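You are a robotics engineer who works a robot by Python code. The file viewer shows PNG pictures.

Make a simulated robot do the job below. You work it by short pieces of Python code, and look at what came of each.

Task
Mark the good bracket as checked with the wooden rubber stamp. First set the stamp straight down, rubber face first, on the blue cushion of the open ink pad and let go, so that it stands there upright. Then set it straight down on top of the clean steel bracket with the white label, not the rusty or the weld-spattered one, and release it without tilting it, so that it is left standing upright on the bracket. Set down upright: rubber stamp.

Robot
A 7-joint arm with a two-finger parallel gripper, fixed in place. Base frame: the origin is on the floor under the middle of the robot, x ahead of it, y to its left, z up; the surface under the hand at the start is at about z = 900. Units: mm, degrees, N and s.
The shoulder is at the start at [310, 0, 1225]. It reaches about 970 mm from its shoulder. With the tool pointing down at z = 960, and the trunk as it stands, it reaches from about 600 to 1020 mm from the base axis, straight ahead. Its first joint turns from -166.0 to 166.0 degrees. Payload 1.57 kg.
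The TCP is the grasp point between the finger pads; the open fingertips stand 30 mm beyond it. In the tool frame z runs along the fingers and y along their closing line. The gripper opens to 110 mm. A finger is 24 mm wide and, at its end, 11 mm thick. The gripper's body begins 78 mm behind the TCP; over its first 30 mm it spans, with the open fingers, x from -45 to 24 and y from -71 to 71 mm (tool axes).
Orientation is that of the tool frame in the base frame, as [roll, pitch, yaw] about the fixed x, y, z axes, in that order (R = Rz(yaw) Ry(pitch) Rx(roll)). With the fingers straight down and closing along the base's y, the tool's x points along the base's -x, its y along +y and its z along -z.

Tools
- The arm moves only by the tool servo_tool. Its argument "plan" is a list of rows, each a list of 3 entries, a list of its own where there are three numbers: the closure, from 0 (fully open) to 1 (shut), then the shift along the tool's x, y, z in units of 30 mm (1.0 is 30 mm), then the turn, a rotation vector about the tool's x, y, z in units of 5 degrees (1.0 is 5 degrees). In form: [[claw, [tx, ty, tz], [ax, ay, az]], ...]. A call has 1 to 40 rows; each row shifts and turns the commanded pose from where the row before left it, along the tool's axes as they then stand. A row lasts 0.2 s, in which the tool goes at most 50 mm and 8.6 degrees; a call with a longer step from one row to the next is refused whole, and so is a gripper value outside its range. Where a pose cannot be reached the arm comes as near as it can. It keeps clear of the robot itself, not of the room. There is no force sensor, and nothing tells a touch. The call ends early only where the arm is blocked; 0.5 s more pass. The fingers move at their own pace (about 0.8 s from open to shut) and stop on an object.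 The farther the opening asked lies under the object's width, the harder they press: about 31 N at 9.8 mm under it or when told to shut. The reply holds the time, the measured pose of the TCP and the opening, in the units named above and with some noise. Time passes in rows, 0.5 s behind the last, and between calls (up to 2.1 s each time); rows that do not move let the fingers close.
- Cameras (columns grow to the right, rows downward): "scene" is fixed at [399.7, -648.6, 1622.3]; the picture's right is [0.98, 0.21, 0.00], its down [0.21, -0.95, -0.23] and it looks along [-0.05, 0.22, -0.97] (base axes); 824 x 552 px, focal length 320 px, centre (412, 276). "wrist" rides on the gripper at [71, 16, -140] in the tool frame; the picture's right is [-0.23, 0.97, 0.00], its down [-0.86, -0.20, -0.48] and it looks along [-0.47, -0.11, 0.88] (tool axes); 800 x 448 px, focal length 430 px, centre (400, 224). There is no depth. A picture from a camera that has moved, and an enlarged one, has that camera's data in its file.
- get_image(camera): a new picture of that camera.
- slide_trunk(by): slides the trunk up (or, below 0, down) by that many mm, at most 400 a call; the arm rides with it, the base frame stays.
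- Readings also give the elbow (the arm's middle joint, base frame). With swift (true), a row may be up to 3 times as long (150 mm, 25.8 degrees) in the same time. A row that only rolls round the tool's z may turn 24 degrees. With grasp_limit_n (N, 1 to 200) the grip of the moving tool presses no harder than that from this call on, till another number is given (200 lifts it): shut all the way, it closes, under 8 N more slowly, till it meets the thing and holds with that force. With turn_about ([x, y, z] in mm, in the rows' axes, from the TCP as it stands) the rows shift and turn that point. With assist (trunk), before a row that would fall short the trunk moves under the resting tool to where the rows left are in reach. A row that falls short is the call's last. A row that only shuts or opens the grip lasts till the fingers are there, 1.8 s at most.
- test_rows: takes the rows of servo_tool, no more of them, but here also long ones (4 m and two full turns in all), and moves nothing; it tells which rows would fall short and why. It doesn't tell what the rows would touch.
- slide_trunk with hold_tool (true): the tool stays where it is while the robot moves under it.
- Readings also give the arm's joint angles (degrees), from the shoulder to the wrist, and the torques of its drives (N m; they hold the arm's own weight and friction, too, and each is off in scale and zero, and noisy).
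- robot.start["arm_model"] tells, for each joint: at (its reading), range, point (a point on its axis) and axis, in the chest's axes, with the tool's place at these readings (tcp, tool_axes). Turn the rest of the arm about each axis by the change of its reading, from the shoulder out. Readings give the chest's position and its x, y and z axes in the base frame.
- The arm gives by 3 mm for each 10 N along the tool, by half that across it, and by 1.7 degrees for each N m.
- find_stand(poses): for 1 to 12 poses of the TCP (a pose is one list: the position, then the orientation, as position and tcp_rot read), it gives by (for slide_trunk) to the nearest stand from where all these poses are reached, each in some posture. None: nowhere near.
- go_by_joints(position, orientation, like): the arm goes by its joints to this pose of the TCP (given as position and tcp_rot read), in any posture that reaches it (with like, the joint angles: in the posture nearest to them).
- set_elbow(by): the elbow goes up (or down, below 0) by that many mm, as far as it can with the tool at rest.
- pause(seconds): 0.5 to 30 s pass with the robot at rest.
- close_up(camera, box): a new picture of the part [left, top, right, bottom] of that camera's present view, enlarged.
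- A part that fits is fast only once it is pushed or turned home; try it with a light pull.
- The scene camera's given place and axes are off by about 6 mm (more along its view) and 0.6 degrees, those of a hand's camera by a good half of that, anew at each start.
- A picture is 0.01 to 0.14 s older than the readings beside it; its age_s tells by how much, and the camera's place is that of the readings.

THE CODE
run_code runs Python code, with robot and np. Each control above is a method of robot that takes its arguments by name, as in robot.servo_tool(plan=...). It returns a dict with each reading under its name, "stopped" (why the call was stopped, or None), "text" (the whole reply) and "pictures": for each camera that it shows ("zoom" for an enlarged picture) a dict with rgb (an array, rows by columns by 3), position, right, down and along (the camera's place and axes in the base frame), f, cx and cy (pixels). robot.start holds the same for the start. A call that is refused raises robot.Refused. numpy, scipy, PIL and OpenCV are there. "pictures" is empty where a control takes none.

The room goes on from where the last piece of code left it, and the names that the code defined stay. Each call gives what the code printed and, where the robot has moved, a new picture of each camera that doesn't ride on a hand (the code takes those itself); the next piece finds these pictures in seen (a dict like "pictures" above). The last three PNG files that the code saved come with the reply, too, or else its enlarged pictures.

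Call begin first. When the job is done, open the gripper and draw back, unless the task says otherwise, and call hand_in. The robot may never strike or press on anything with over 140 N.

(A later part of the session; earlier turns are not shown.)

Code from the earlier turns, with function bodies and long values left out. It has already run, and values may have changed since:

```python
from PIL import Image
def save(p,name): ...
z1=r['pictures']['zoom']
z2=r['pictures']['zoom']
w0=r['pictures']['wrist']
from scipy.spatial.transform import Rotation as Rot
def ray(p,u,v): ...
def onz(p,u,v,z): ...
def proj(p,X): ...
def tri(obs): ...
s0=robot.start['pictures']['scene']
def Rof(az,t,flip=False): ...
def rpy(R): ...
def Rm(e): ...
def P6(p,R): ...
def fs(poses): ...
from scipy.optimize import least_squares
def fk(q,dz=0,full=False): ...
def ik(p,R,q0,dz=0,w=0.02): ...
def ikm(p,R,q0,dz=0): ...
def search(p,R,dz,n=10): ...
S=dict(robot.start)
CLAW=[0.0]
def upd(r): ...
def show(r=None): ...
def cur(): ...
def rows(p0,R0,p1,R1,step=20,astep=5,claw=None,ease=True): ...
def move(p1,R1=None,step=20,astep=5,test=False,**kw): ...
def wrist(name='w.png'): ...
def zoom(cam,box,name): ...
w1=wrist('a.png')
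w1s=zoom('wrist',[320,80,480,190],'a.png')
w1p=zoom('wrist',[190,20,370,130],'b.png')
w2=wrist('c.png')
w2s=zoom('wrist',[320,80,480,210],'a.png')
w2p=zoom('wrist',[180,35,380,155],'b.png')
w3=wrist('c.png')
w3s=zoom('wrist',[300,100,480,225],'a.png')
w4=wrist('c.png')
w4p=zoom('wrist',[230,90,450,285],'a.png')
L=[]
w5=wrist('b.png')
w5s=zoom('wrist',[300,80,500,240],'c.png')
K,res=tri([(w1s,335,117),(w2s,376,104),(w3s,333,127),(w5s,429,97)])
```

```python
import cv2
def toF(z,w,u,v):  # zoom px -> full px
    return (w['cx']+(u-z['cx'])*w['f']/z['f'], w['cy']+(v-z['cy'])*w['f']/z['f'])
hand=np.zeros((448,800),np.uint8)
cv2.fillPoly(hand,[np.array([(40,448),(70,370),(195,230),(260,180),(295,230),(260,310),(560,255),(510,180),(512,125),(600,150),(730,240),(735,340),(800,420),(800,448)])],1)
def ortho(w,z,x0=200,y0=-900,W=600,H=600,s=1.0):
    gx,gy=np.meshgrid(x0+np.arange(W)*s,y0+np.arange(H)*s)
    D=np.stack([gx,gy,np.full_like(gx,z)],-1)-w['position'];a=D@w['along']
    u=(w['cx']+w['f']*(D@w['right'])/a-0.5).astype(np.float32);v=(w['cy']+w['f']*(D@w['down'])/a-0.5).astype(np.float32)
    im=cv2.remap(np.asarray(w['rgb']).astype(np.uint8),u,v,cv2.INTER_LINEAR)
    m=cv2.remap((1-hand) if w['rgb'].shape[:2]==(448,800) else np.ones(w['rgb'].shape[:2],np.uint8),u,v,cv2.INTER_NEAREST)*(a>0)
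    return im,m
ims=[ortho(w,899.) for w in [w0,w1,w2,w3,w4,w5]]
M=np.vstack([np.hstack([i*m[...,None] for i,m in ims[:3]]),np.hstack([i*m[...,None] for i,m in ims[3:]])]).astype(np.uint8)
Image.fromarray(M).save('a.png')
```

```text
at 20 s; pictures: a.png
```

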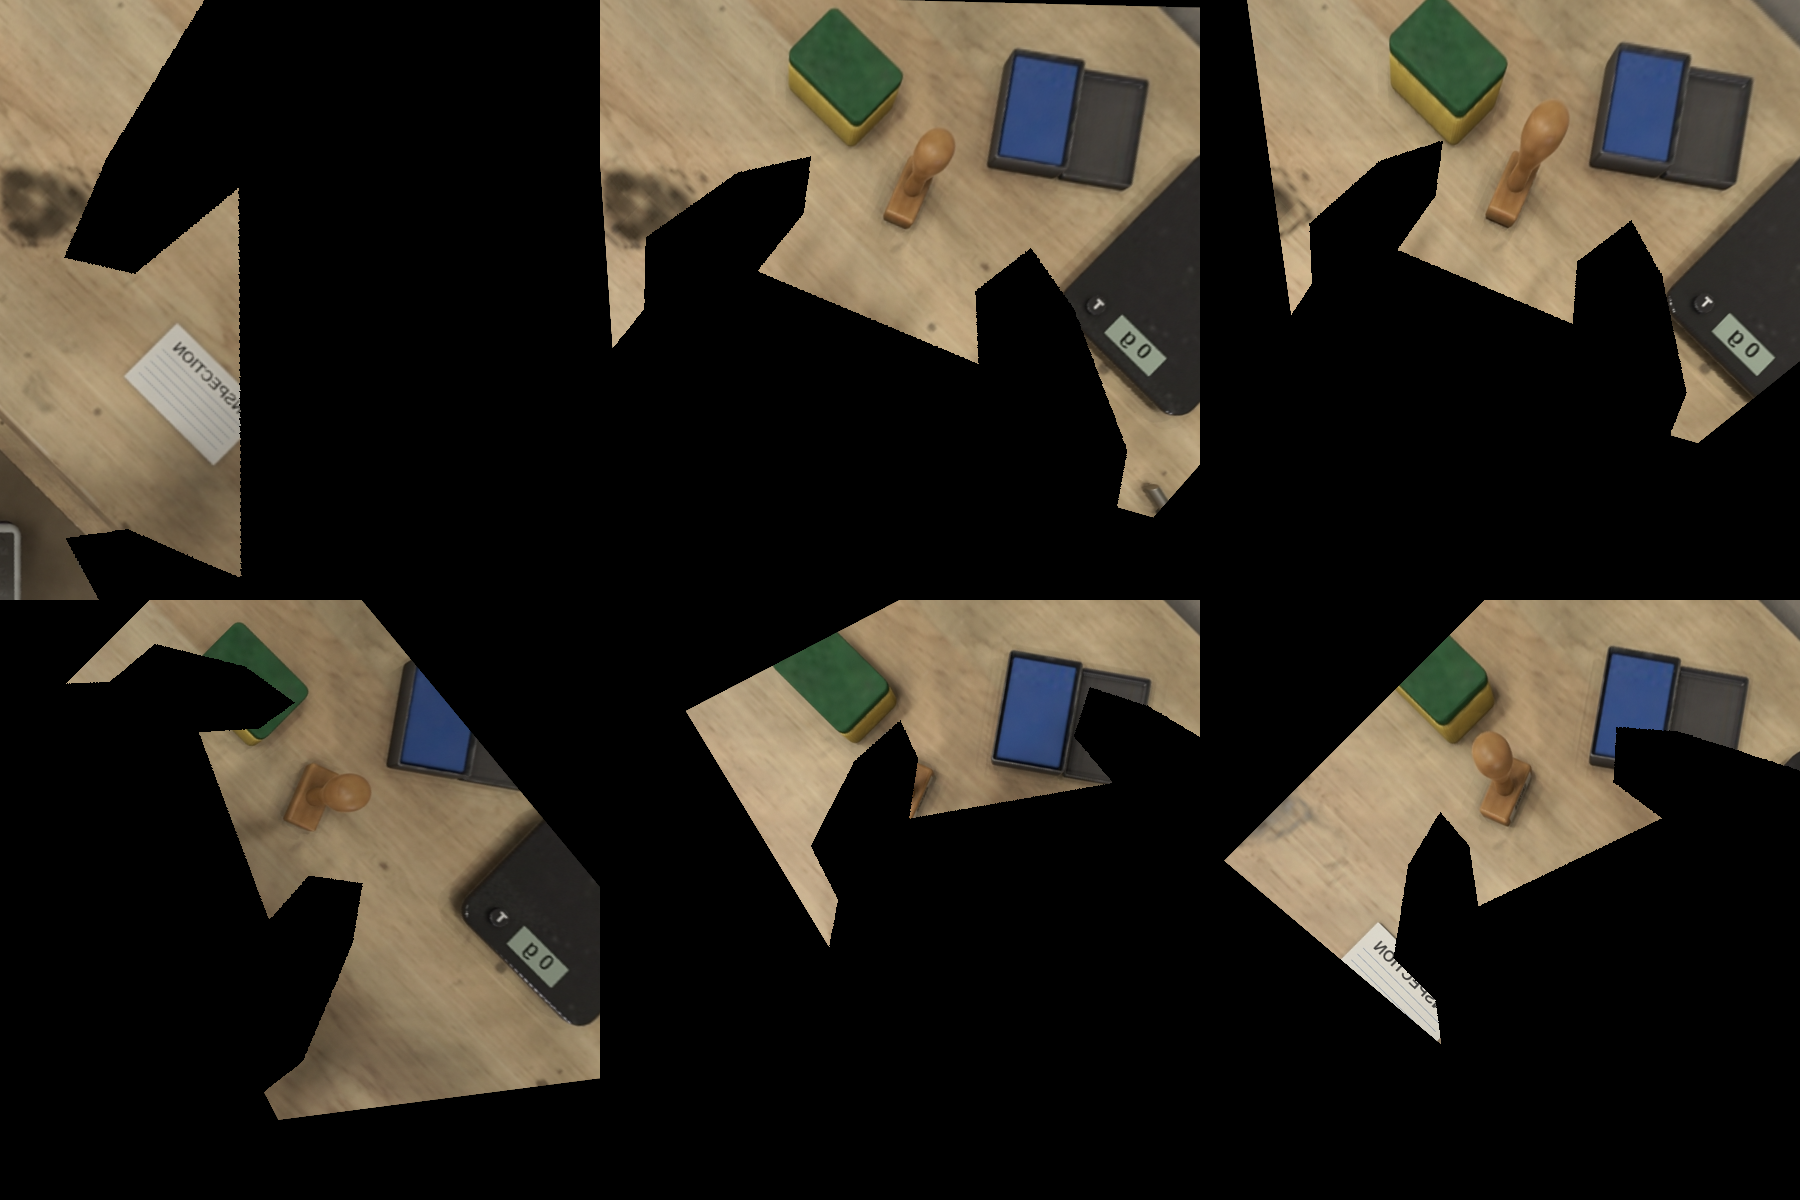

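```python
def sim(way,q,n=4):
    p0,R0,d0=way[0]
    for p1,R1,d1 in way[1:]:
        rv=Rot.from_matrix(R0.T@R1).as_rotvec()
        for s in np.linspace(0,1,n+1)[1:]:
            p=np.array(p0)+(np.array(p1)-np.array(p0))*s;R=R0@Rot.from_rotvec(rv*s).as_matrix();dz=d0+(d1-d0)*s
            q,e=ikm(p,R,q,dz);pts=fk(q,dz,True)[2]
            print(p,q,round(e,1),'el',pts[3],'wr',pts[5])
        p0,R0,d0=p1,R1,d1
p,R=cur()
sim([(p,R,0),([555,-600,1070],Rof(-115,45),150),([540,-430,1070],Rof(-180,45),150),([522,-285,1060],Rof(-250,45),150),([522,-285,990],Rof(-250,45),150)],np.array(S['joint angles']))
```

```text
[ 555.3 -615.5 1041.2] [11.4 84.  92.8 91.8 82.8 40.  18.2] 0.0 el [ 674.1 -112.3 1220.3] wr [ 632.1 -449.7 1201.4]
[ 555.2 -610.4 1050.8] [11.3 81.4 93.6 91.6 85.6 40.6 18.1] 0.0 el [ 672.1 -110.8 1239.9] wr [ 630.7 -447.8 1214.9]
[ 555.1 -605.2 1060.4] [11.1 78.7 94.4 91.1 88.3 41.1 18.3] 0.0 el [ 669.2 -109.3 1259.7] wr [ 629.2 -446.  1228.4]
[ 555. -600. 1070.] [11.  76.2 95.2 90.4 90.8 41.5 18.7] 0.0 el [ 665.5 -108.  1279.9] wr [ 627.7 -444.2 1241.8]
[ 551.2 -557.5 1070. ] [ 8.4 78.1 96.9 88.  70.  47.7 47.7] 0.0 el [ 672.9  -91.5 1291.2] wr [ 664.5 -428.3 1241.8]
[ 547.5 -515.  1070. ] [ 7.9 80.7 99.5 84.4 55.9 57.5 70.1] 0.0 el [ 676.8  -88.8 1307. ] wr [ 692.4 -422.7 1241.8]
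[ 543.8 -472.5 1070. ] [  9.   83.8 103.1  81.1  47.5  68.   87.6] 0.0 el [ 677.9  -95.6 1325. ] wr [ 708.7 -424.4 1241.9]
[ 540. -430. 1070.] [ 10.6  86.3 106.4  79.4  44.3  77.9 101.6] 0.0 el [ 676.9 -105.6 1339.6] wr [ 711.8 -430.  1241.9]
[ 535.5 -393.8 1067.5] [ 13.8  88.8 110.3  78.3  44.   86.4 115. ] 0.0 el [ 671.5 -125.7 1353.3] wr [ 699.3 -445.4 1239.4]
[ 531.  -357.5 1065. ] [ 16.3  90.8 113.2  80.8  47.   92.5 126.2] 0.0 el [ 666.6 -140.4 1364.7] wr [ 671.7 -456.  1236.9]
[ 526.5 -321.2 1062.5] [ 17.6  92.2 115.   86.8  52.7  96.5 135.1] 0.0 el [ 663.5 -148.3 1373.5] wr [ 631.1 -457.5 1234.4]
[ 522. -285. 1060.] [ 18.   93.3 115.9  95.5  60.1  99.1 142. ] 0.0 el [ 662.5 -150.7 1379.7] wr [ 580.7 -446.4 1231.9]
[ 522.  -285.  1042.5] [ 18.5  91.6 116.9  94.4  61.5  98.3 142.5] 0.0 el [ 661.3 -153.3 1367.8] wr [ 580.7 -446.4 1214.4]
[ 522. -285. 1025.] [ 19.   89.9 117.9  93.   63.   97.5 143. ] 0.0 el [ 659.8 -155.8 1355.9] wr [ 580.7 -446.4 1196.9]
[ 522.  -285.  1007.5] [ 19.5  88.1 118.9  91.6  64.4  96.8 143.5] 0.0 el [ 657.8 -158.3 1343.8] wr [ 580.7 -446.4 1179.4]
[ 522. -285.  990.] [ 20.   86.4 119.7  90.   65.7  96.1 144.2] 0.0 el [ 655.4 -160.7 1331.6] wr [ 580.7 -446.4 1161.9]
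at 20 s; pictures: none, as the robot has not moved
```

```python
def avg(n=6):
    P=[];Rs=[]
    for i in range(n):
        upd(robot.pause(seconds=0.5));p,R=cur();P.append(p);Rs.append(R)
    return np.mean(P,0),Rot.from_matrix(np.array(Rs)).mean().as_matrix(),np.std(P,0)
r=upd(robot.slide_trunk(by=120));show(r)
p,R,sd=avg();print(p,rpy(R),sd)
CMD=[p,R]
def go(p1,R1=None,step=20,astep=5,test=False,quiet=False,**kw):
    p0,R0=CMD;R1=R0 if R1 is None else R1;p1=np.array(p1,float)
    pl=rows(p0,R0,p1,R1,step,astep)
    assert len(pl)<=40,len(pl)
    if test: print(robot.test_rows(plan=pl)['text']);return
    r=upd(robot.servo_tool(plan=pl,**kw))
    if not quiet or r['stopped']: show(r)
    p,R=cur();print('  err',p-p1,np.degrees(Rot.from_matrix(R@R1.T).as_rotvec()))
    CMD[:]=[p1,R1]
    if r['stopped'] or np.linalg.norm(p-p1)>6:
        CMD[:]=[p,R];raise RuntimeError(r['text'])
    return r
go([540,-430,1100],Rof(-180,45))
go([530,-400,1060],Rof(-225,45))
w6=wrist('a.png')
```

```text
pos [554.5, -621.5, 1151.3] rot [-179.5, -50.0, -115.6] w 110.0 q [11.8, 89.6, 95.2, 91.8, 75.9, 36.2, 19.6] elbow [677.4, -116.2, 1337.5] chest 1345.0 tq [-0.38, 21.96, -12.51, -0.74, -0.09, -1.09, -0.21] stopped None
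[ 555.7 -621.1 1151.4] [-179.5, -49.99999999999998, -115.60000000000001] [0.  0.  0.1]
pos [539.8, -429.2, 1099.8] rot [-179.7, -45.0, 179.8] w 110.0 q [8.0, 79.3, 87.9, 82.8, 55.9, 90.0, 89.3] elbow [675.2, -91.1, 1274.5] chest 1344.9 tq [0.92, 21.65, -10.97, 0.21, -0.81, -0.03, -0.18] stopped None
  err [-0.2  0.8 -0.2] [-0.2  0.   0. ]
pos [529.7, -399.5, 1060.2] rot [-179.3, -45.1, 134.4] w 110.0 q [24.3, 87.0, 104.8, 70.5, 53.6, 104.8, 130.4] elbow [646.2, -190.9, 1318.6] chest 1348.8 tq [0.42, 22.07, -9.11, -1.33, -0.43, 0.36, -0.18] stopped None
  err [-0.3  0.5  0.2] [-0.3  0.4 -0.1]
at 31 s; pictures: scene, a.png
```

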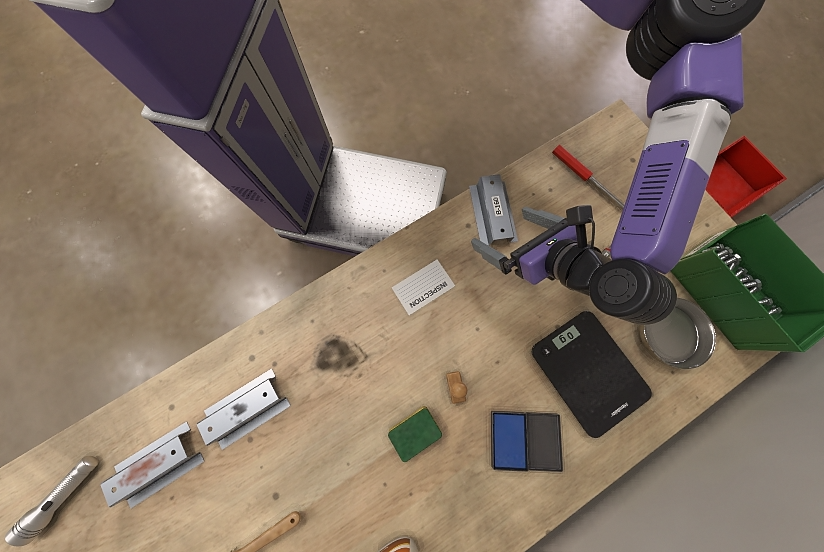

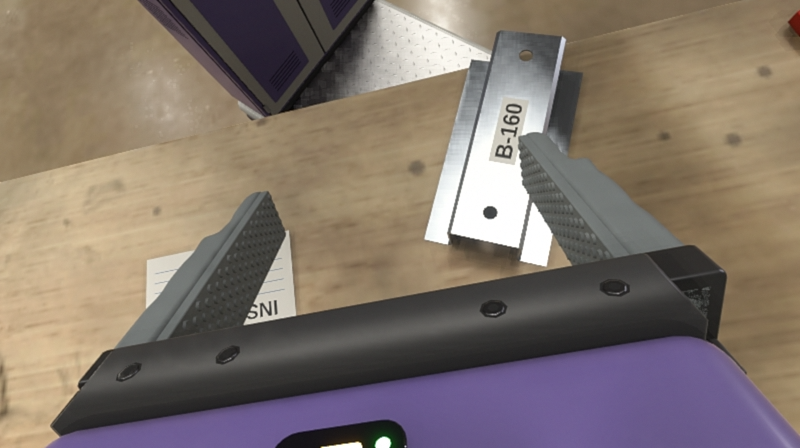

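```python
w6b=zoom('wrist',[380,20,640,280],'a.png')
go([535,-335,1040],Rof(-250,45))
w7=wrist('x.png');w7b=zoom('wrist',[250,0,550,300],'b.png')
go([600,-300,1050],Rof(-180,45))
w8=wrist('x.png');w8b=zoom('wrist',[200,40,600,264],'c.png')
```

```text
pos [535.0, -336.1, 1039.0] rot [-179.4, -45.0, 109.6] w 110.0 q [23.3, 89.8, 112.0, 83.5, 61.6, 105.2, 145.4] elbow [647.1, -180.9, 1336.6] chest 1351.6 tq [0.91, 22.63, -9.81, -1.13, -0.48, 0.71, -0.25] stopped None
  err [ 0.  -1.1 -1. ] [-0.1  0.4  0. ]
pos [599.1, -299.9, 1050.0] rot [-179.8, -45.3, 179.9] w 110.0 q [-7.2, 89.0, 109.8, 89.5, 45.4, 81.1, 109.3] elbow [691.7, 10.6, 1337.5] chest 1355.5 tq [-0.6, 21.13, -10.13, -0.45, -0.71, 0.09, -0.16] stopped None
  err [-0.9  0.1  0. ] [-0.1  0.3  0. ]
at 36 s; pictures: scene, b.png, x.png, c.png
```

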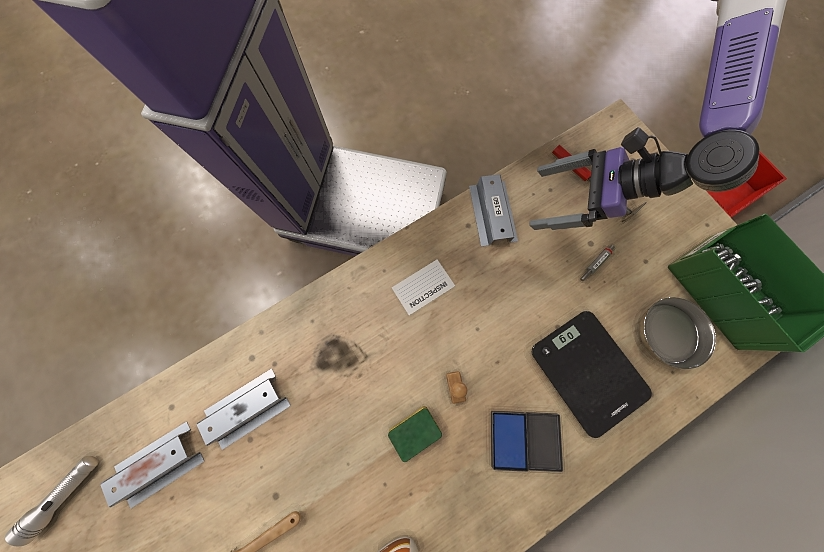

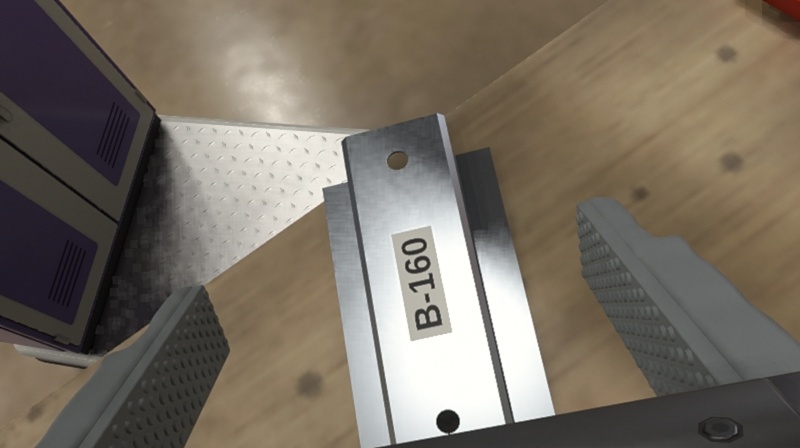

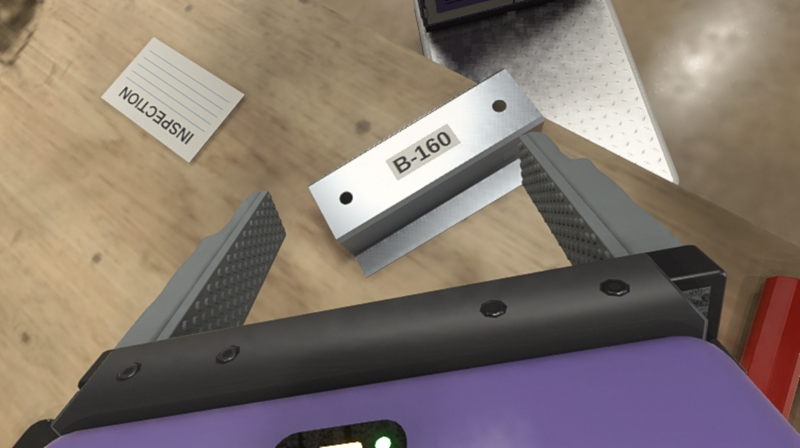

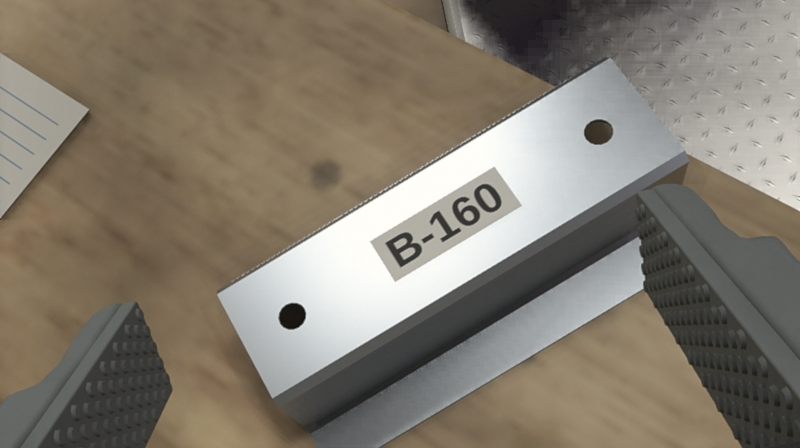

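```python
# view groups: name -> list of pictures
G={'w0':[w0],'w1':[w1,w1s,w1p],'w2':[w2,w2s,w2p],'w3':[w3,w3s],'w4':[w4,w4p],'w5':[w5,w5s],'w6':[w6,w6b],'w7':[w7,w7b],'w8':[w8,w8b],'s':[s0,z1,z2]}
PTS={
'knob':[(w1s,335,117),(w2s,376,104),(w3s,333,127),(w5s,429,97),(z1,252,177)],
'neck':[(w1s,378,250),(w2s,420,268),(w3s,386,252),(w5s,456,199)],
'bnr':[(w1s,464,349),(w2s,507,362),(w3s,350,402),(w5s,584,205)],
'bnl':[(w1s,338,374),(w2s,375,391),(w3s,247,335),(w5s,530,292)],
'bfr':[(w1s,423,142),(w2s,468,171),(w3s,531,171)],
'blue_fl':[(w1p,426,74),(w2p,436,94),(w4p,243,146),(z1,513,486)],
'blue_fr':[(w1p,636,56),(w2p,650,71),(w4p,404,51),(z1,393,482)],
'rim_fr':[(w1p,650,37),(w2p,664,53),(w4p,406,32)],
'rim_nr':[(w1p,585,355),(w2p,572,333),(w4p,564,298)],
'rim_nl':[(w1p,322,366),(w2p,297,351),(w4p,364,415)],
'rim_fl':[(w1p,410,58),(w2p,425,79),(w4p,224,138)],
'T_knot':[(w1,295,204),(w3,270,148),(z1,401,68)],
'holeF':[(w6,525.5,55.5),(w7b,397.5,160),(w8b,598.5,132),(z2,368.5,125)],
'holeN':[(w6,490,212.5),(w7b,448,421.5),(w8b,292,316),(z2,426,389)],
'lab1':[(w7b,391,235),(w8b,495,167),(z2,364,203),(w6,502,97)],
'lab2':[(w7b,429,226),(w8b,521,204),(z2,406,198),(w6,528,100)],
'lab3':[(w7b,411,341),(w8b,371,242),(z2,387,311),(w6,490,162)],
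'lab4':[(w7b,452,332),(w8b,396,281),(z2,429,306)],
'T_k1':[(w6,416,167),(w7b,310,384),(w8b,326,174),(z2,236,362)],
'T_k2':[(w6,733,140),(w7b,731,161),(z2,690,165)],
'T_k3':[(w6,664,136),(w7b,641,193),(z2,597,188)],
'T_k4':[(w6,765,72),(w7b,727,54),(z2,693,45)],
'T_cA':[(w0,378,206),(w8,154,37),(w6,146,260),(s0,392,288)],
'T_cB':[(w0,465,254),(w8,244,95),(w6,289,230),(s0,437,259)],
'T_cC':[(w0,347,252),(w8,102,96),(w5,701,184),(s0,409,315)],
}
def corr(p,d):
    C=np.column_stack([p['right'],p['down'],p['along']]);C2=C@Rot.from_rotvec(np.radians(d[3:])).as_matrix()
    q=dict(p);q['position']=np.array(p['position'])+C@d[:3];q['right'],q['down'],q['along']=C2.T;return q
def BA():
    gi={id(p):k for k,(n,l) in enumerate(G.items()) for p in l};ng=len(G);si=list(G).index('s')
    names=list(PTS);X0=np.array([tri(PTS[n])[0] for n in names])
    def un(x): return x[:6],x[6:6+6*ng].reshape(ng,6),x[6+6*ng],x[7+6*ng:].reshape(-1,3)
    def f(x):
        he,D,zt,X=un(x);r=[he/[2,2,3,.25,.25,.25]];cache={}
        for k in range(ng): r.append(D[k]/([4,4,7,.4,.4,.4] if k==si else [.7,.7,.7,.12,.12,.12]))
        for n,Xi in zip(names,X):
            for p,u,v in PTS[n]:
                k=gi[id(p)]
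                if id(p) not in cache: cache[id(p)]=corr(p,D[k]+(0 if k==si else he))
                r.append((proj(cache[id(p)],Xi)-[u,v])/(0.8 if p['f']<500 else 2.0))
            if n.startswith('T_'): r.append([(Xi[2]-zt)/0.3])
        return np.concatenate(r)
    s=least_squares(f,np.r_[np.zeros(6+6*ng),899,X0.ravel()])
    he,D,zt,X=un(s.x);sd=np.sqrt(np.diag(np.linalg.inv(s.jac.T@s.jac)))
    with np.printoptions(precision=2): print('he',he,sd[:6],'scene',D[si],'zt',zt,sd[6+6*ng],'chi',np.sqrt(2*s.cost/(len(s.fun)-len(s.x))))
    for n,Xi in zip(names,X):print(n,Xi)
    return he,dict(zip(G,D)),zt,dict(zip(names,X))
HE,DV,ZT,XP=BA()
```

```text
he [ 1.75  0.33 -5.55  0.15 -0.07 -0.27] [0.92 1.05 1.72 0.15 0.14 0.14] scene [-2.04  0.62 -3.79 -0.19 -0.02 -0.12] zt 900.3436680435095 1.5142554506713057 chi 0.6621203114384819
knob [ 505.7 -703.6  960.6]
neck [ 505.7 -703.5  916.5]
bnr [ 481.4 -682.7  914.8]
bnl [ 506.  -671.8  914.7]
bfr [ 505.6 -736.2  913.8]
blue_fl [ 671.3 -825.8  910.8]
blue_fr [ 611.1 -837.   910.4]
rim_fr [ 608.1 -841.9  912.4]
rim_nr [ 588.7 -736.5  912.4]
rim_nl [ 656.5 -723.9  913.6]
rim_fl [ 676.7 -830.   912.4]
T_knot [ 585.8 -634.1  900.3]
holeF [ 498.7 -232.2  939.2]
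holeN [ 541.3 -345.2  938.9]
lab1 [ 502.5 -268.5  938.6]
lab2 [ 519.2 -262.8  940.2]
lab3 [ 520.9 -314.6  938.3]
lab4 [ 536.8 -308.4  938.9]
T_k1 [ 467.1 -333.7  900.3]
T_k2 [ 649.1 -196.7  900.3]
T_k3 [ 609.4 -217.1  900.3]
T_k4 [ 643.6 -136.3  900.3]
T_cA [ 321.4 -522.6  900.4]
T_cB [ 410.4 -433.4  900.3]
T_cC [ 374.1 -575.5  900.4]
at 36 s; pictures: none, as the robot has not moved
```

```python
go([560,-480,1130],Rof(-150,45),quiet=True)
go([520,-640,1150],Rof(-85,45),quiet=True)
dz=1225-S['chest position'][2]
r=upd(robot.slide_trunk(by=float(dz)));show(r)
CMD[:]=list(cur())
KN=np.array([505.7,-703.6,960.6]);RG=Rof(-66,45)
CLAW[0]=0.4
go(KN-RG[:,2]*70,RG,step=12)
def cw(p): return corr(p,HE)
w9=wrist('a.png');w9s=zoom('wrist',[290,90,510,290],'b.png');print(proj(cw(w9s),KN))
```

```text
err [-1.7  1.4 -0.2] [-0.2  0.2  0.2]
  err [-0.7 -0.1  1.4] [-0.2  0.5  0. ]
pos [520.5, -640.1, 1045.0] rot [179.5, -45.3, -84.7] w 110.0 q [19.5, 93.0, 94.1, 103.6, 121.6, 51.7, -51.2] elbow [655.3, -162.7, 1244.2] chest 1225.4 tq [0.61, 20.04, -11.47, -1.61, 0.91, -0.81, -0.19] stopped None
pos [483.7, -658.5, 1009.5] rot [-180.0, -44.8, -65.9] w 65.9 q [31.1, 88.9, 95.6, 102.1, 135.9, 70.5, -77.3] elbow [614.9, -228.2, 1214.5] chest 1225.4 tq [0.2, 20.66, -11.85, -0.35, 1.28, -0.31, -0.16] stopped None
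  err [-1.9 -0.1 -0.6] [0.2 0.1 0.1]
[391.6 144.2]
at 47 s; pictures: scene, a.png, b.png
```

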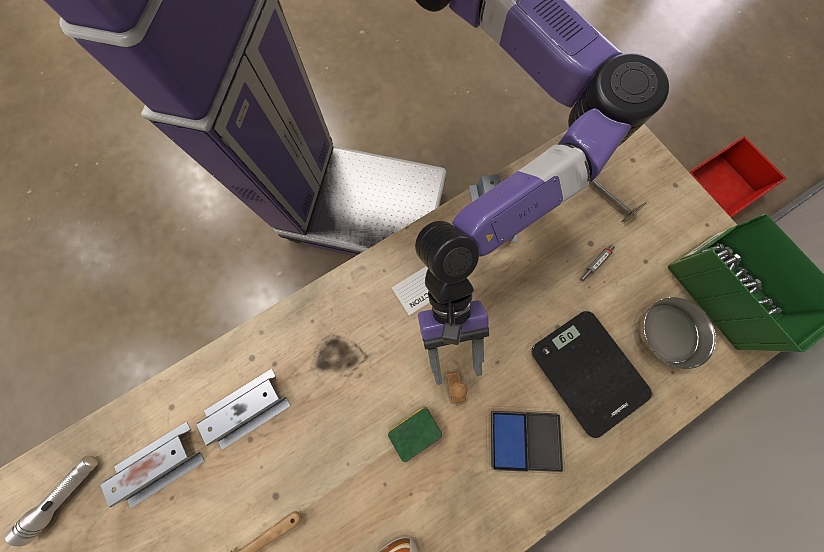

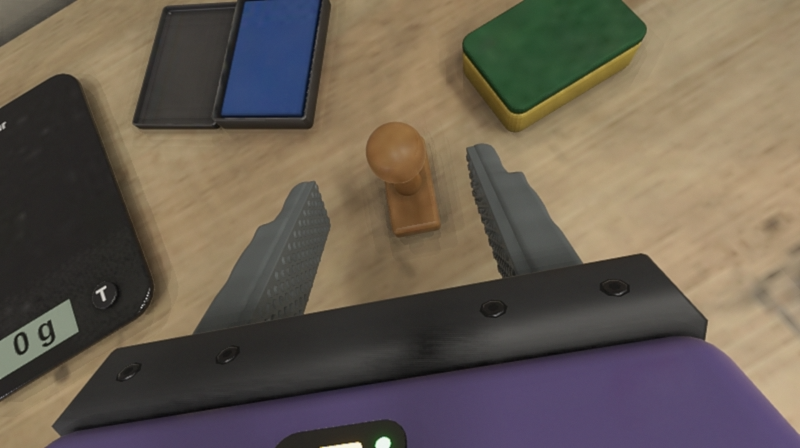

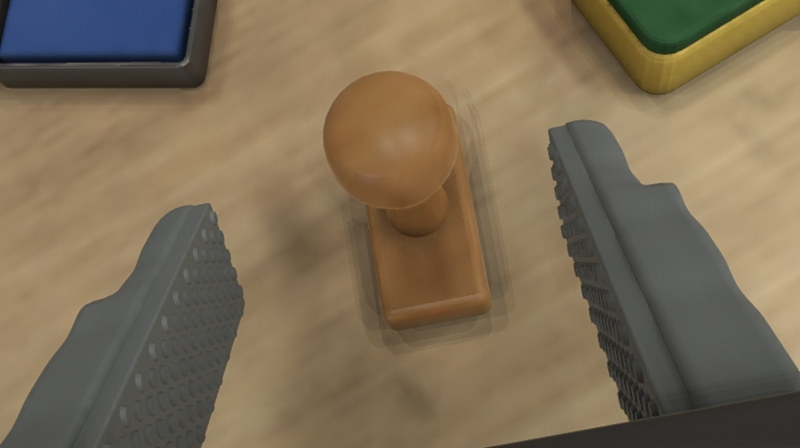

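```python
def intool(p):
    t,R=cur();q=cw(p);q['position']=R.T@(q['position']-t)
    for k in['right','down','along']:q[k]=R.T@q[k]
    return q
T9=intool(w9s);print(onz(T9,210,204,30),onz(T9,549,129,30))
CLAW[0]=0.55
go(KN-RG[:,2]*2,RG,step=8)
w10=wrist('x.png');w10s=zoom('wrist',[280,130,540,340],'a.png');print(proj(cw(w10s),KN))
sz=zoom('scene',[410,345,505,415],'b.png')
```

```text
[ 10.6 -35.5  30. ] [11.  31.6 30. ]
pos [506.2, -702.3, 960.4] rot [-180.0, -44.7, -65.9] w 49.9 q [35.4, 84.7, 98.4, 89.3, 138.3, 62.8, -73.5] elbow [598.4, -251.1, 1188.7] chest 1227.0 tq [0.13, 22.24, -11.32, -0.06, 1.14, -0.41, -0.17] stopped None
  err [ 1.1  0.  -1.6] [0.3 0.1 0.1]
[366.7 179.9]
at 49 s; pictures: scene, x.png, a.png, b.png
```

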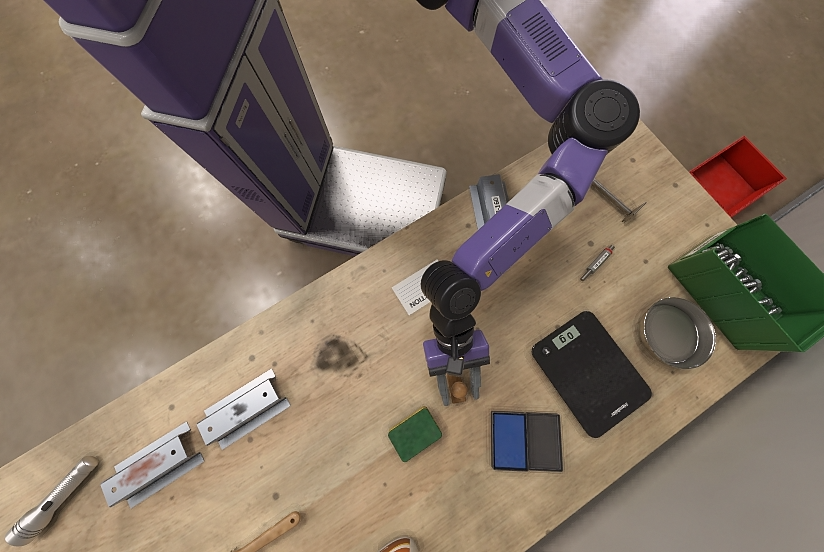

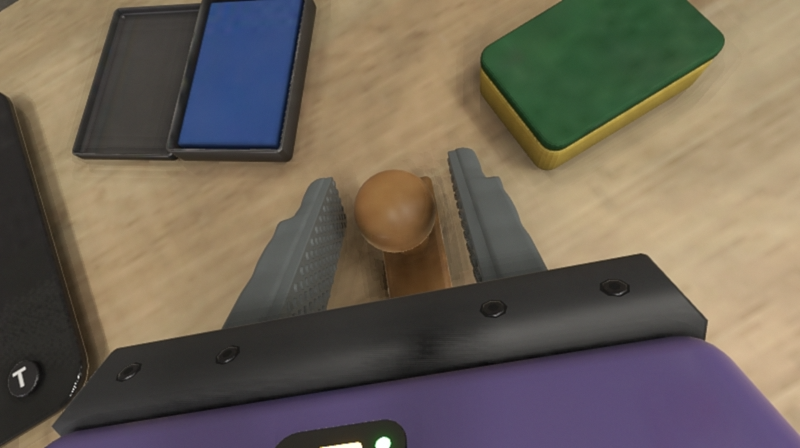

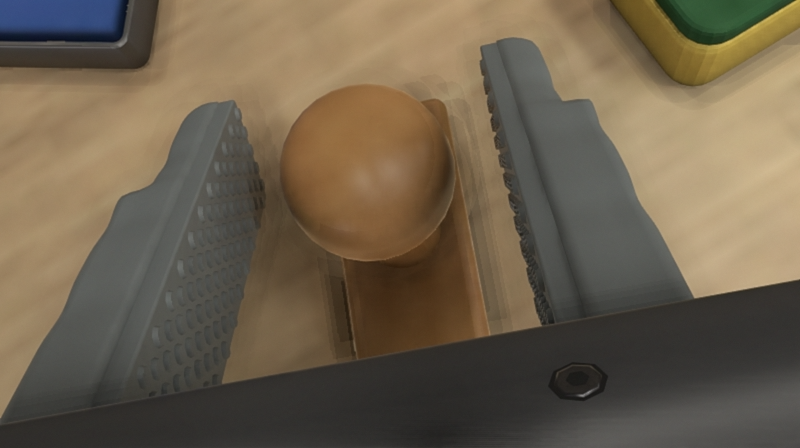

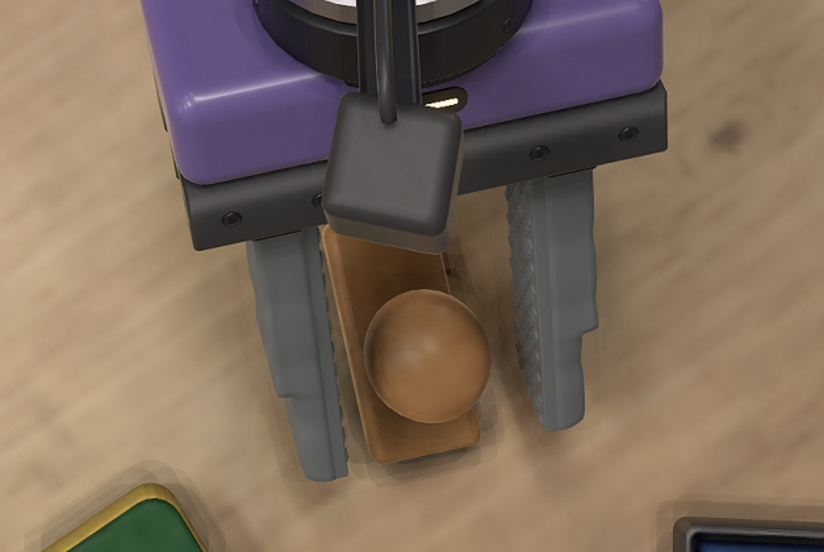

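```python
T10=intool(w10s);a,b=onz(T10,234,100,30),onz(T10,481,46,30);print(a,b,(a+b)/2)
def ball(T,u,v,r,R=15.4):
    o,d=ray(T,u,v);return o+d*(R/np.sin(np.arctan(r/T['f'])))
print('knob in tool',ball(T10,367,172,87))
```

```text
[ 10.1 -25.3  30. ] [10.3 26.  30. ] [10.2  0.4 30. ]
knob in tool [2.1 1.3 1. ]
at 49 s; pictures: none, as the robot has not moved
```

```python
go(CMD[0]+RG[:,1]*0.7+RG[:,0]*0.8,RG)
def grip(c,n=1,**kw):
    CLAW[0]=c
    r=upd(robot.servo_tool(plan=[[float(c),[0,0,0],[0,0,0]]]*n,**kw));show(r)
grip(0.66,2)
grip(1.0,4,grasp_limit_n=20)
PG=CMD[0].copy();PGm=cur()[0]
w11=wrist('x.png');w11s=zoom('wrist',[280,130,540,340],'a.png')
sz=zoom('scene',[410,345,505,415],'b.png')
```

```text
pos [505.6, -703.2, 961.0] rot [180.0, -44.8, -65.7] w 49.9 q [35.6, 84.8, 98.4, 89.1, 138.3, 62.9, -73.5] elbow [598.1, -251.8, 1189.6] chest 1227.0 tq [0.02, 23.41, -11.59, 0.28, 0.95, -0.36, -0.11] stopped None
  err [ 0.9 -0.1 -1.6] [0.2 0.1 0.3]
pos [505.1, -702.7, 961.2] rot [180.0, -44.8, -65.7] w 37.0 q [35.5, 84.8, 98.3, 89.1, 138.1, 62.9, -73.4] elbow [597.2, -251.1, 1188.5] chest 1227.0 tq [0.52, 22.46, -11.62, -0.24, 1.09, -0.43, -0.19] stopped None
pos [504.8, -703.6, 961.0] rot [-179.6, -44.8, -66.0] w 30.0 q [35.7, 84.8, 98.4, 89.1, 138.4, 63.0, -73.6] elbow [594.6, -254.6, 1189.0] chest 1227.0 tq [0.36, 23.53, -11.51, -0.19, 1.18, -0.51, -0.17] stopped None
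at 52 s; pictures: scene, x.png, a.png, b.png
```

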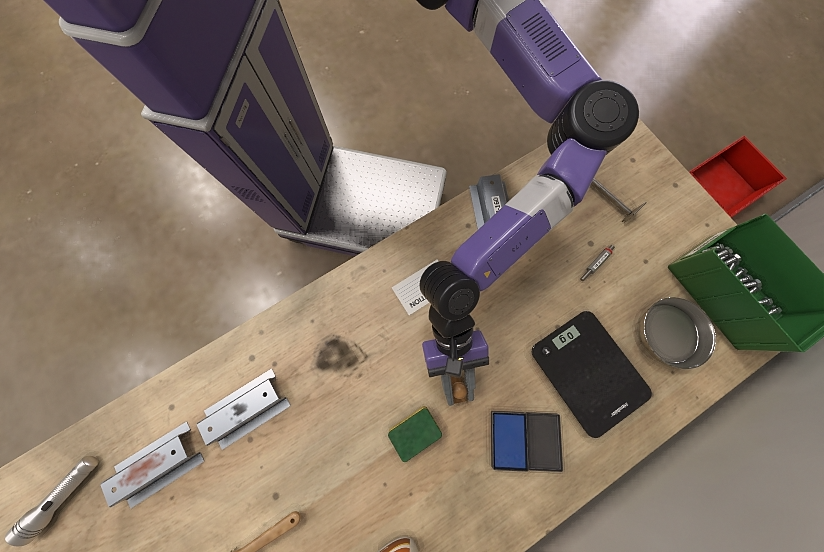

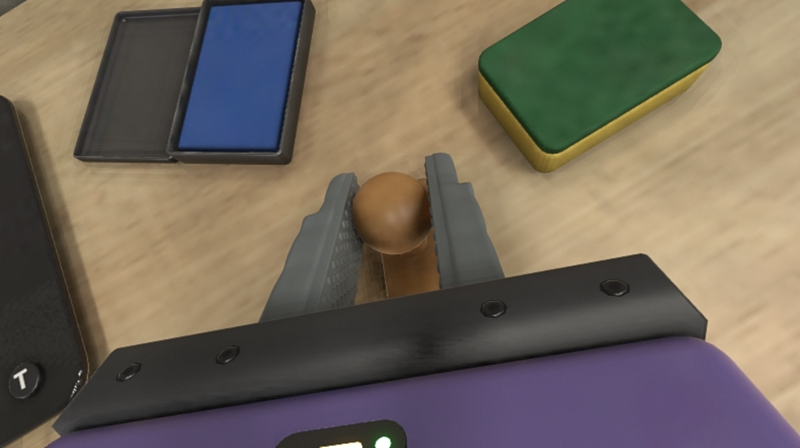

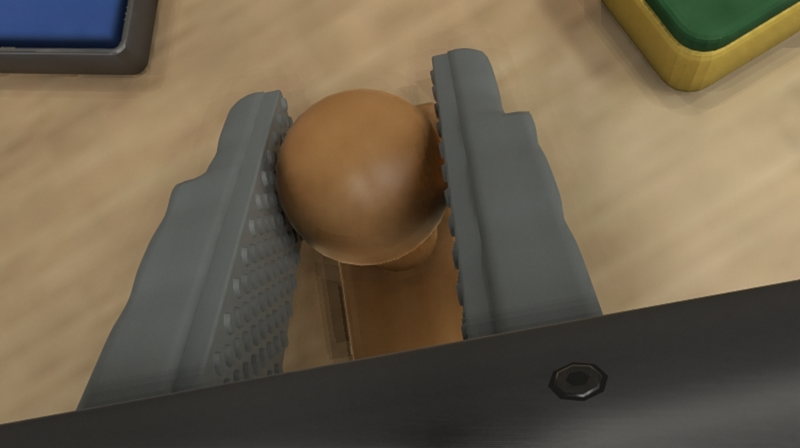

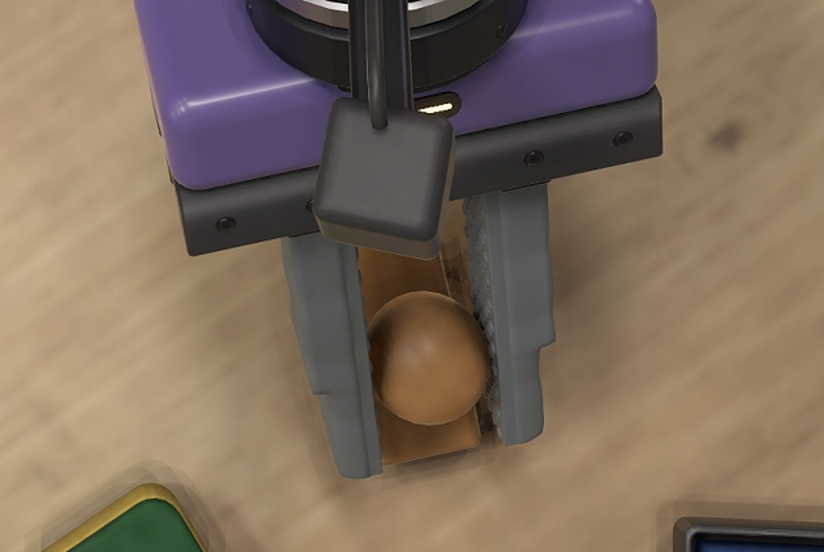

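```python
go(PG+[0,0,45],step=8)
w12=wrist('x.png');w12s=zoom('wrist',[280,130,540,340],'a.png')
sz=zoom('scene',[410,345,505,415],'b.png')
PAD=np.array([632.5,-783.1,910.5]);RP=Rof(-78,45)
go([PAD[0]-0.5,PAD[1]+0.5,PG[2]+45],RP,test=True)
```

```text
pos [504.0, -701.6, 1006.3] rot [-179.6, -44.9, -66.1] w 30.0 q [35.1, 88.2, 95.4, 90.7, 134.3, 65.6, -71.6] elbow [599.2, -250.7, 1213.2] chest 1227.0 tq [0.38, 23.02, -11.73, -0.68, 1.14, -0.34, -0.16] stopped None
  err [-0.7  1.5 -1.3] [ 0.2 -0.2  0.2]
every row is in reach
at 54 s; pictures: scene, x.png, a.png, b.png
```

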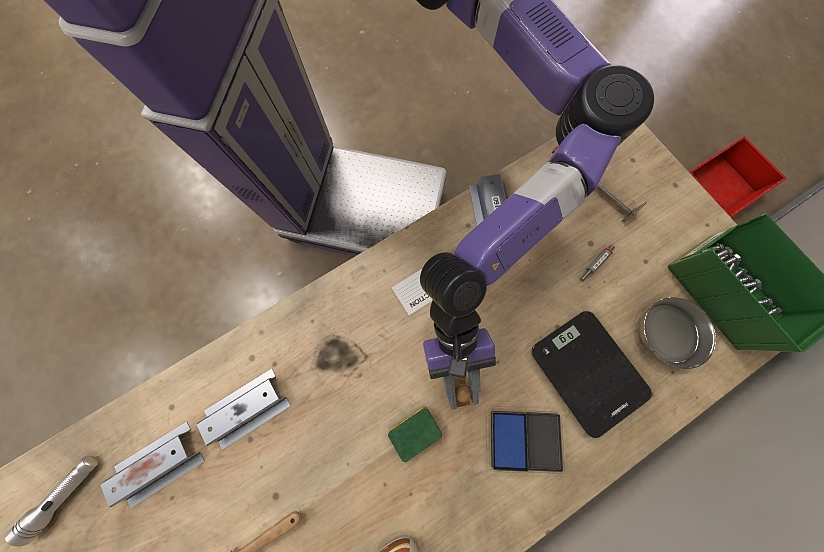

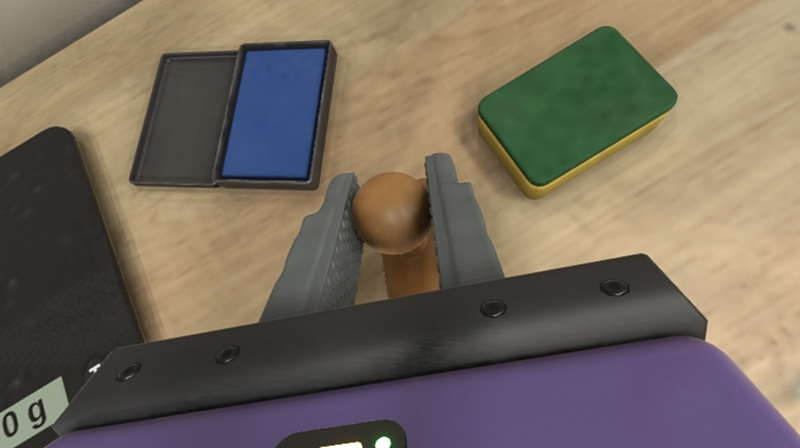

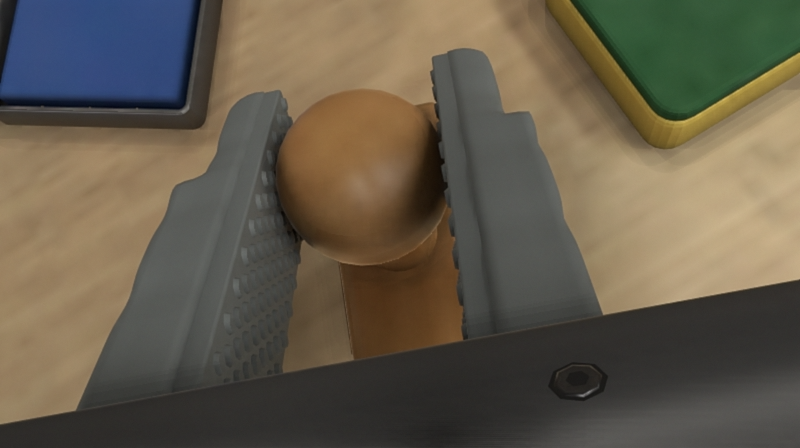

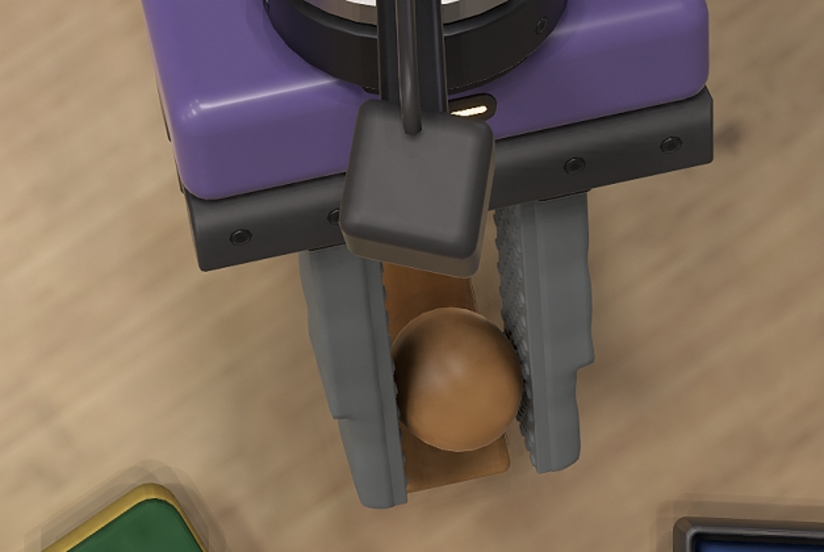

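```python
go([PAD[0]-0.5,PAD[1]+0.5,PG[2]+45],RP,step=12,astep=2)
go([PAD[0]-0.5,PAD[1]+0.5,PG[2]+20],RP,step=6)
w13=wrist('x.png');w13s=zoom('wrist',[280,130,540,340],'a.png')
sz=zoom('scene',[470,395,580,485],'b.png')
```

```text
pos [631.1, -782.0, 1006.2] rot [180.0, -44.6, -77.7] w 0.4 q [40.2, 85.8, 90.5, 53.0, 108.6, 44.5, -22.4] elbow [577.0, -275.9, 1199.6] chest 1227.0 tq [0.07, 26.66, -9.2, -0.61, 0.49, -1.18, -0.14] stopped None
  err [-0.9  0.6 -1.4] [0.4 0.1 0.3]
pos [631.2, -782.8, 981.3] rot [180.0, -44.6, -77.7] w 0.4 q [40.6, 83.9, 91.2, 51.8, 109.6, 42.6, -22.3] elbow [571.1, -277.5, 1186.3] chest 1227.0 tq [0.28, 27.42, -9.1, -0.5, 0.49, -1.02, -0.18] stopped None
  err [-0.8 -0.2 -1.3] [0.4 0.1 0.3]
at 59 s; pictures: scene, x.png, a.png, b.png
```

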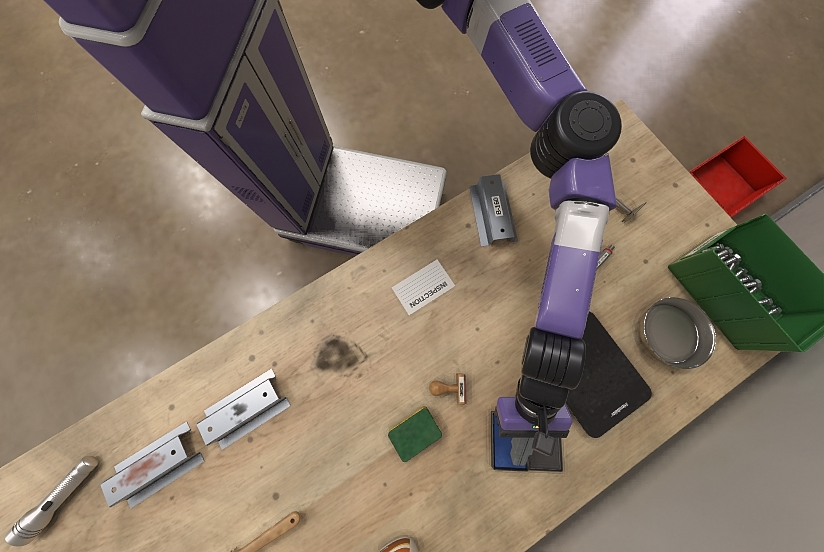

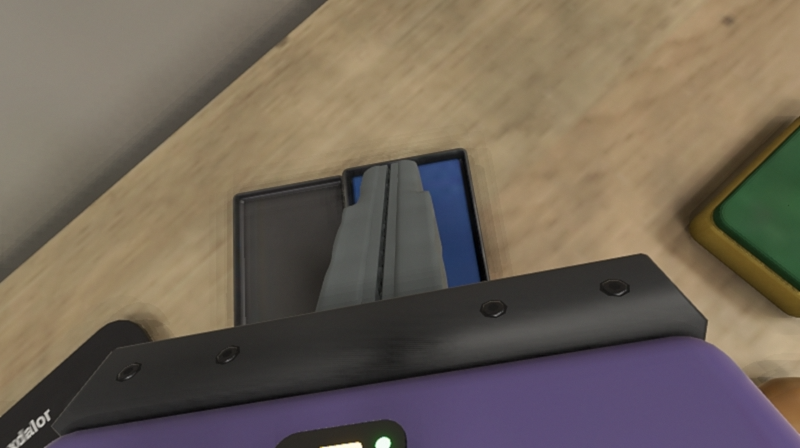

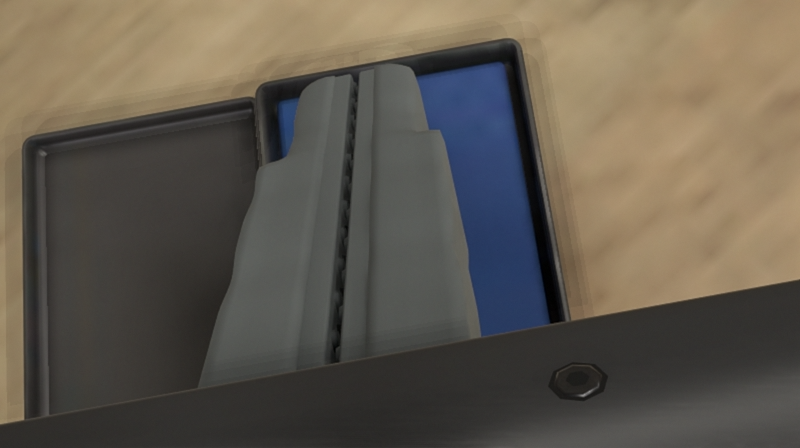

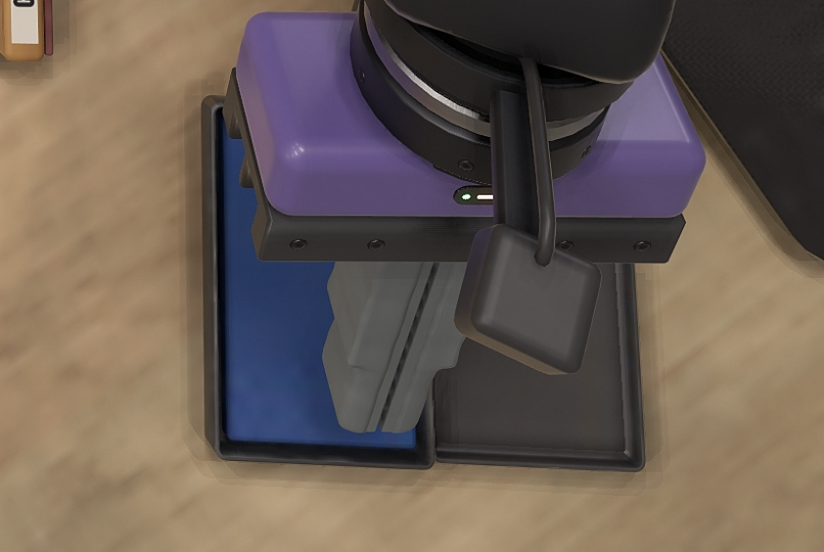

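```python
go(CMD[0]+[0,0,45],step=12,quiet=True)
CLAW[0]=0.0
go([485,-640,1025],Rof(-78,45),step=15)
w14=wrist('x.png');w14s=zoom('wrist',[290,80,530,230],'a.png')
sz14=zoom('scene',[400,355,500,425],'b.png')
```

```text
err [ 0.1  0.1 -0.9] [0.4 0.1 0.3]
pos [484.4, -639.3, 1025.6] rot [-179.8, -44.8, -77.9] w 109.9 q [24.5, 88.8, 94.7, 106.5, 132.4, 62.0, -65.0] elbow [642.1, -192.8, 1225.2] chest 1235.5 tq [0.66, 20.56, -12.01, -0.66, 0.93, -0.63, -0.14] stopped None
  err [-0.6  0.7  0.6] [ 0.2 -0.1  0.2]
at 65 s; pictures: scene, x.png, a.png, b.png
```

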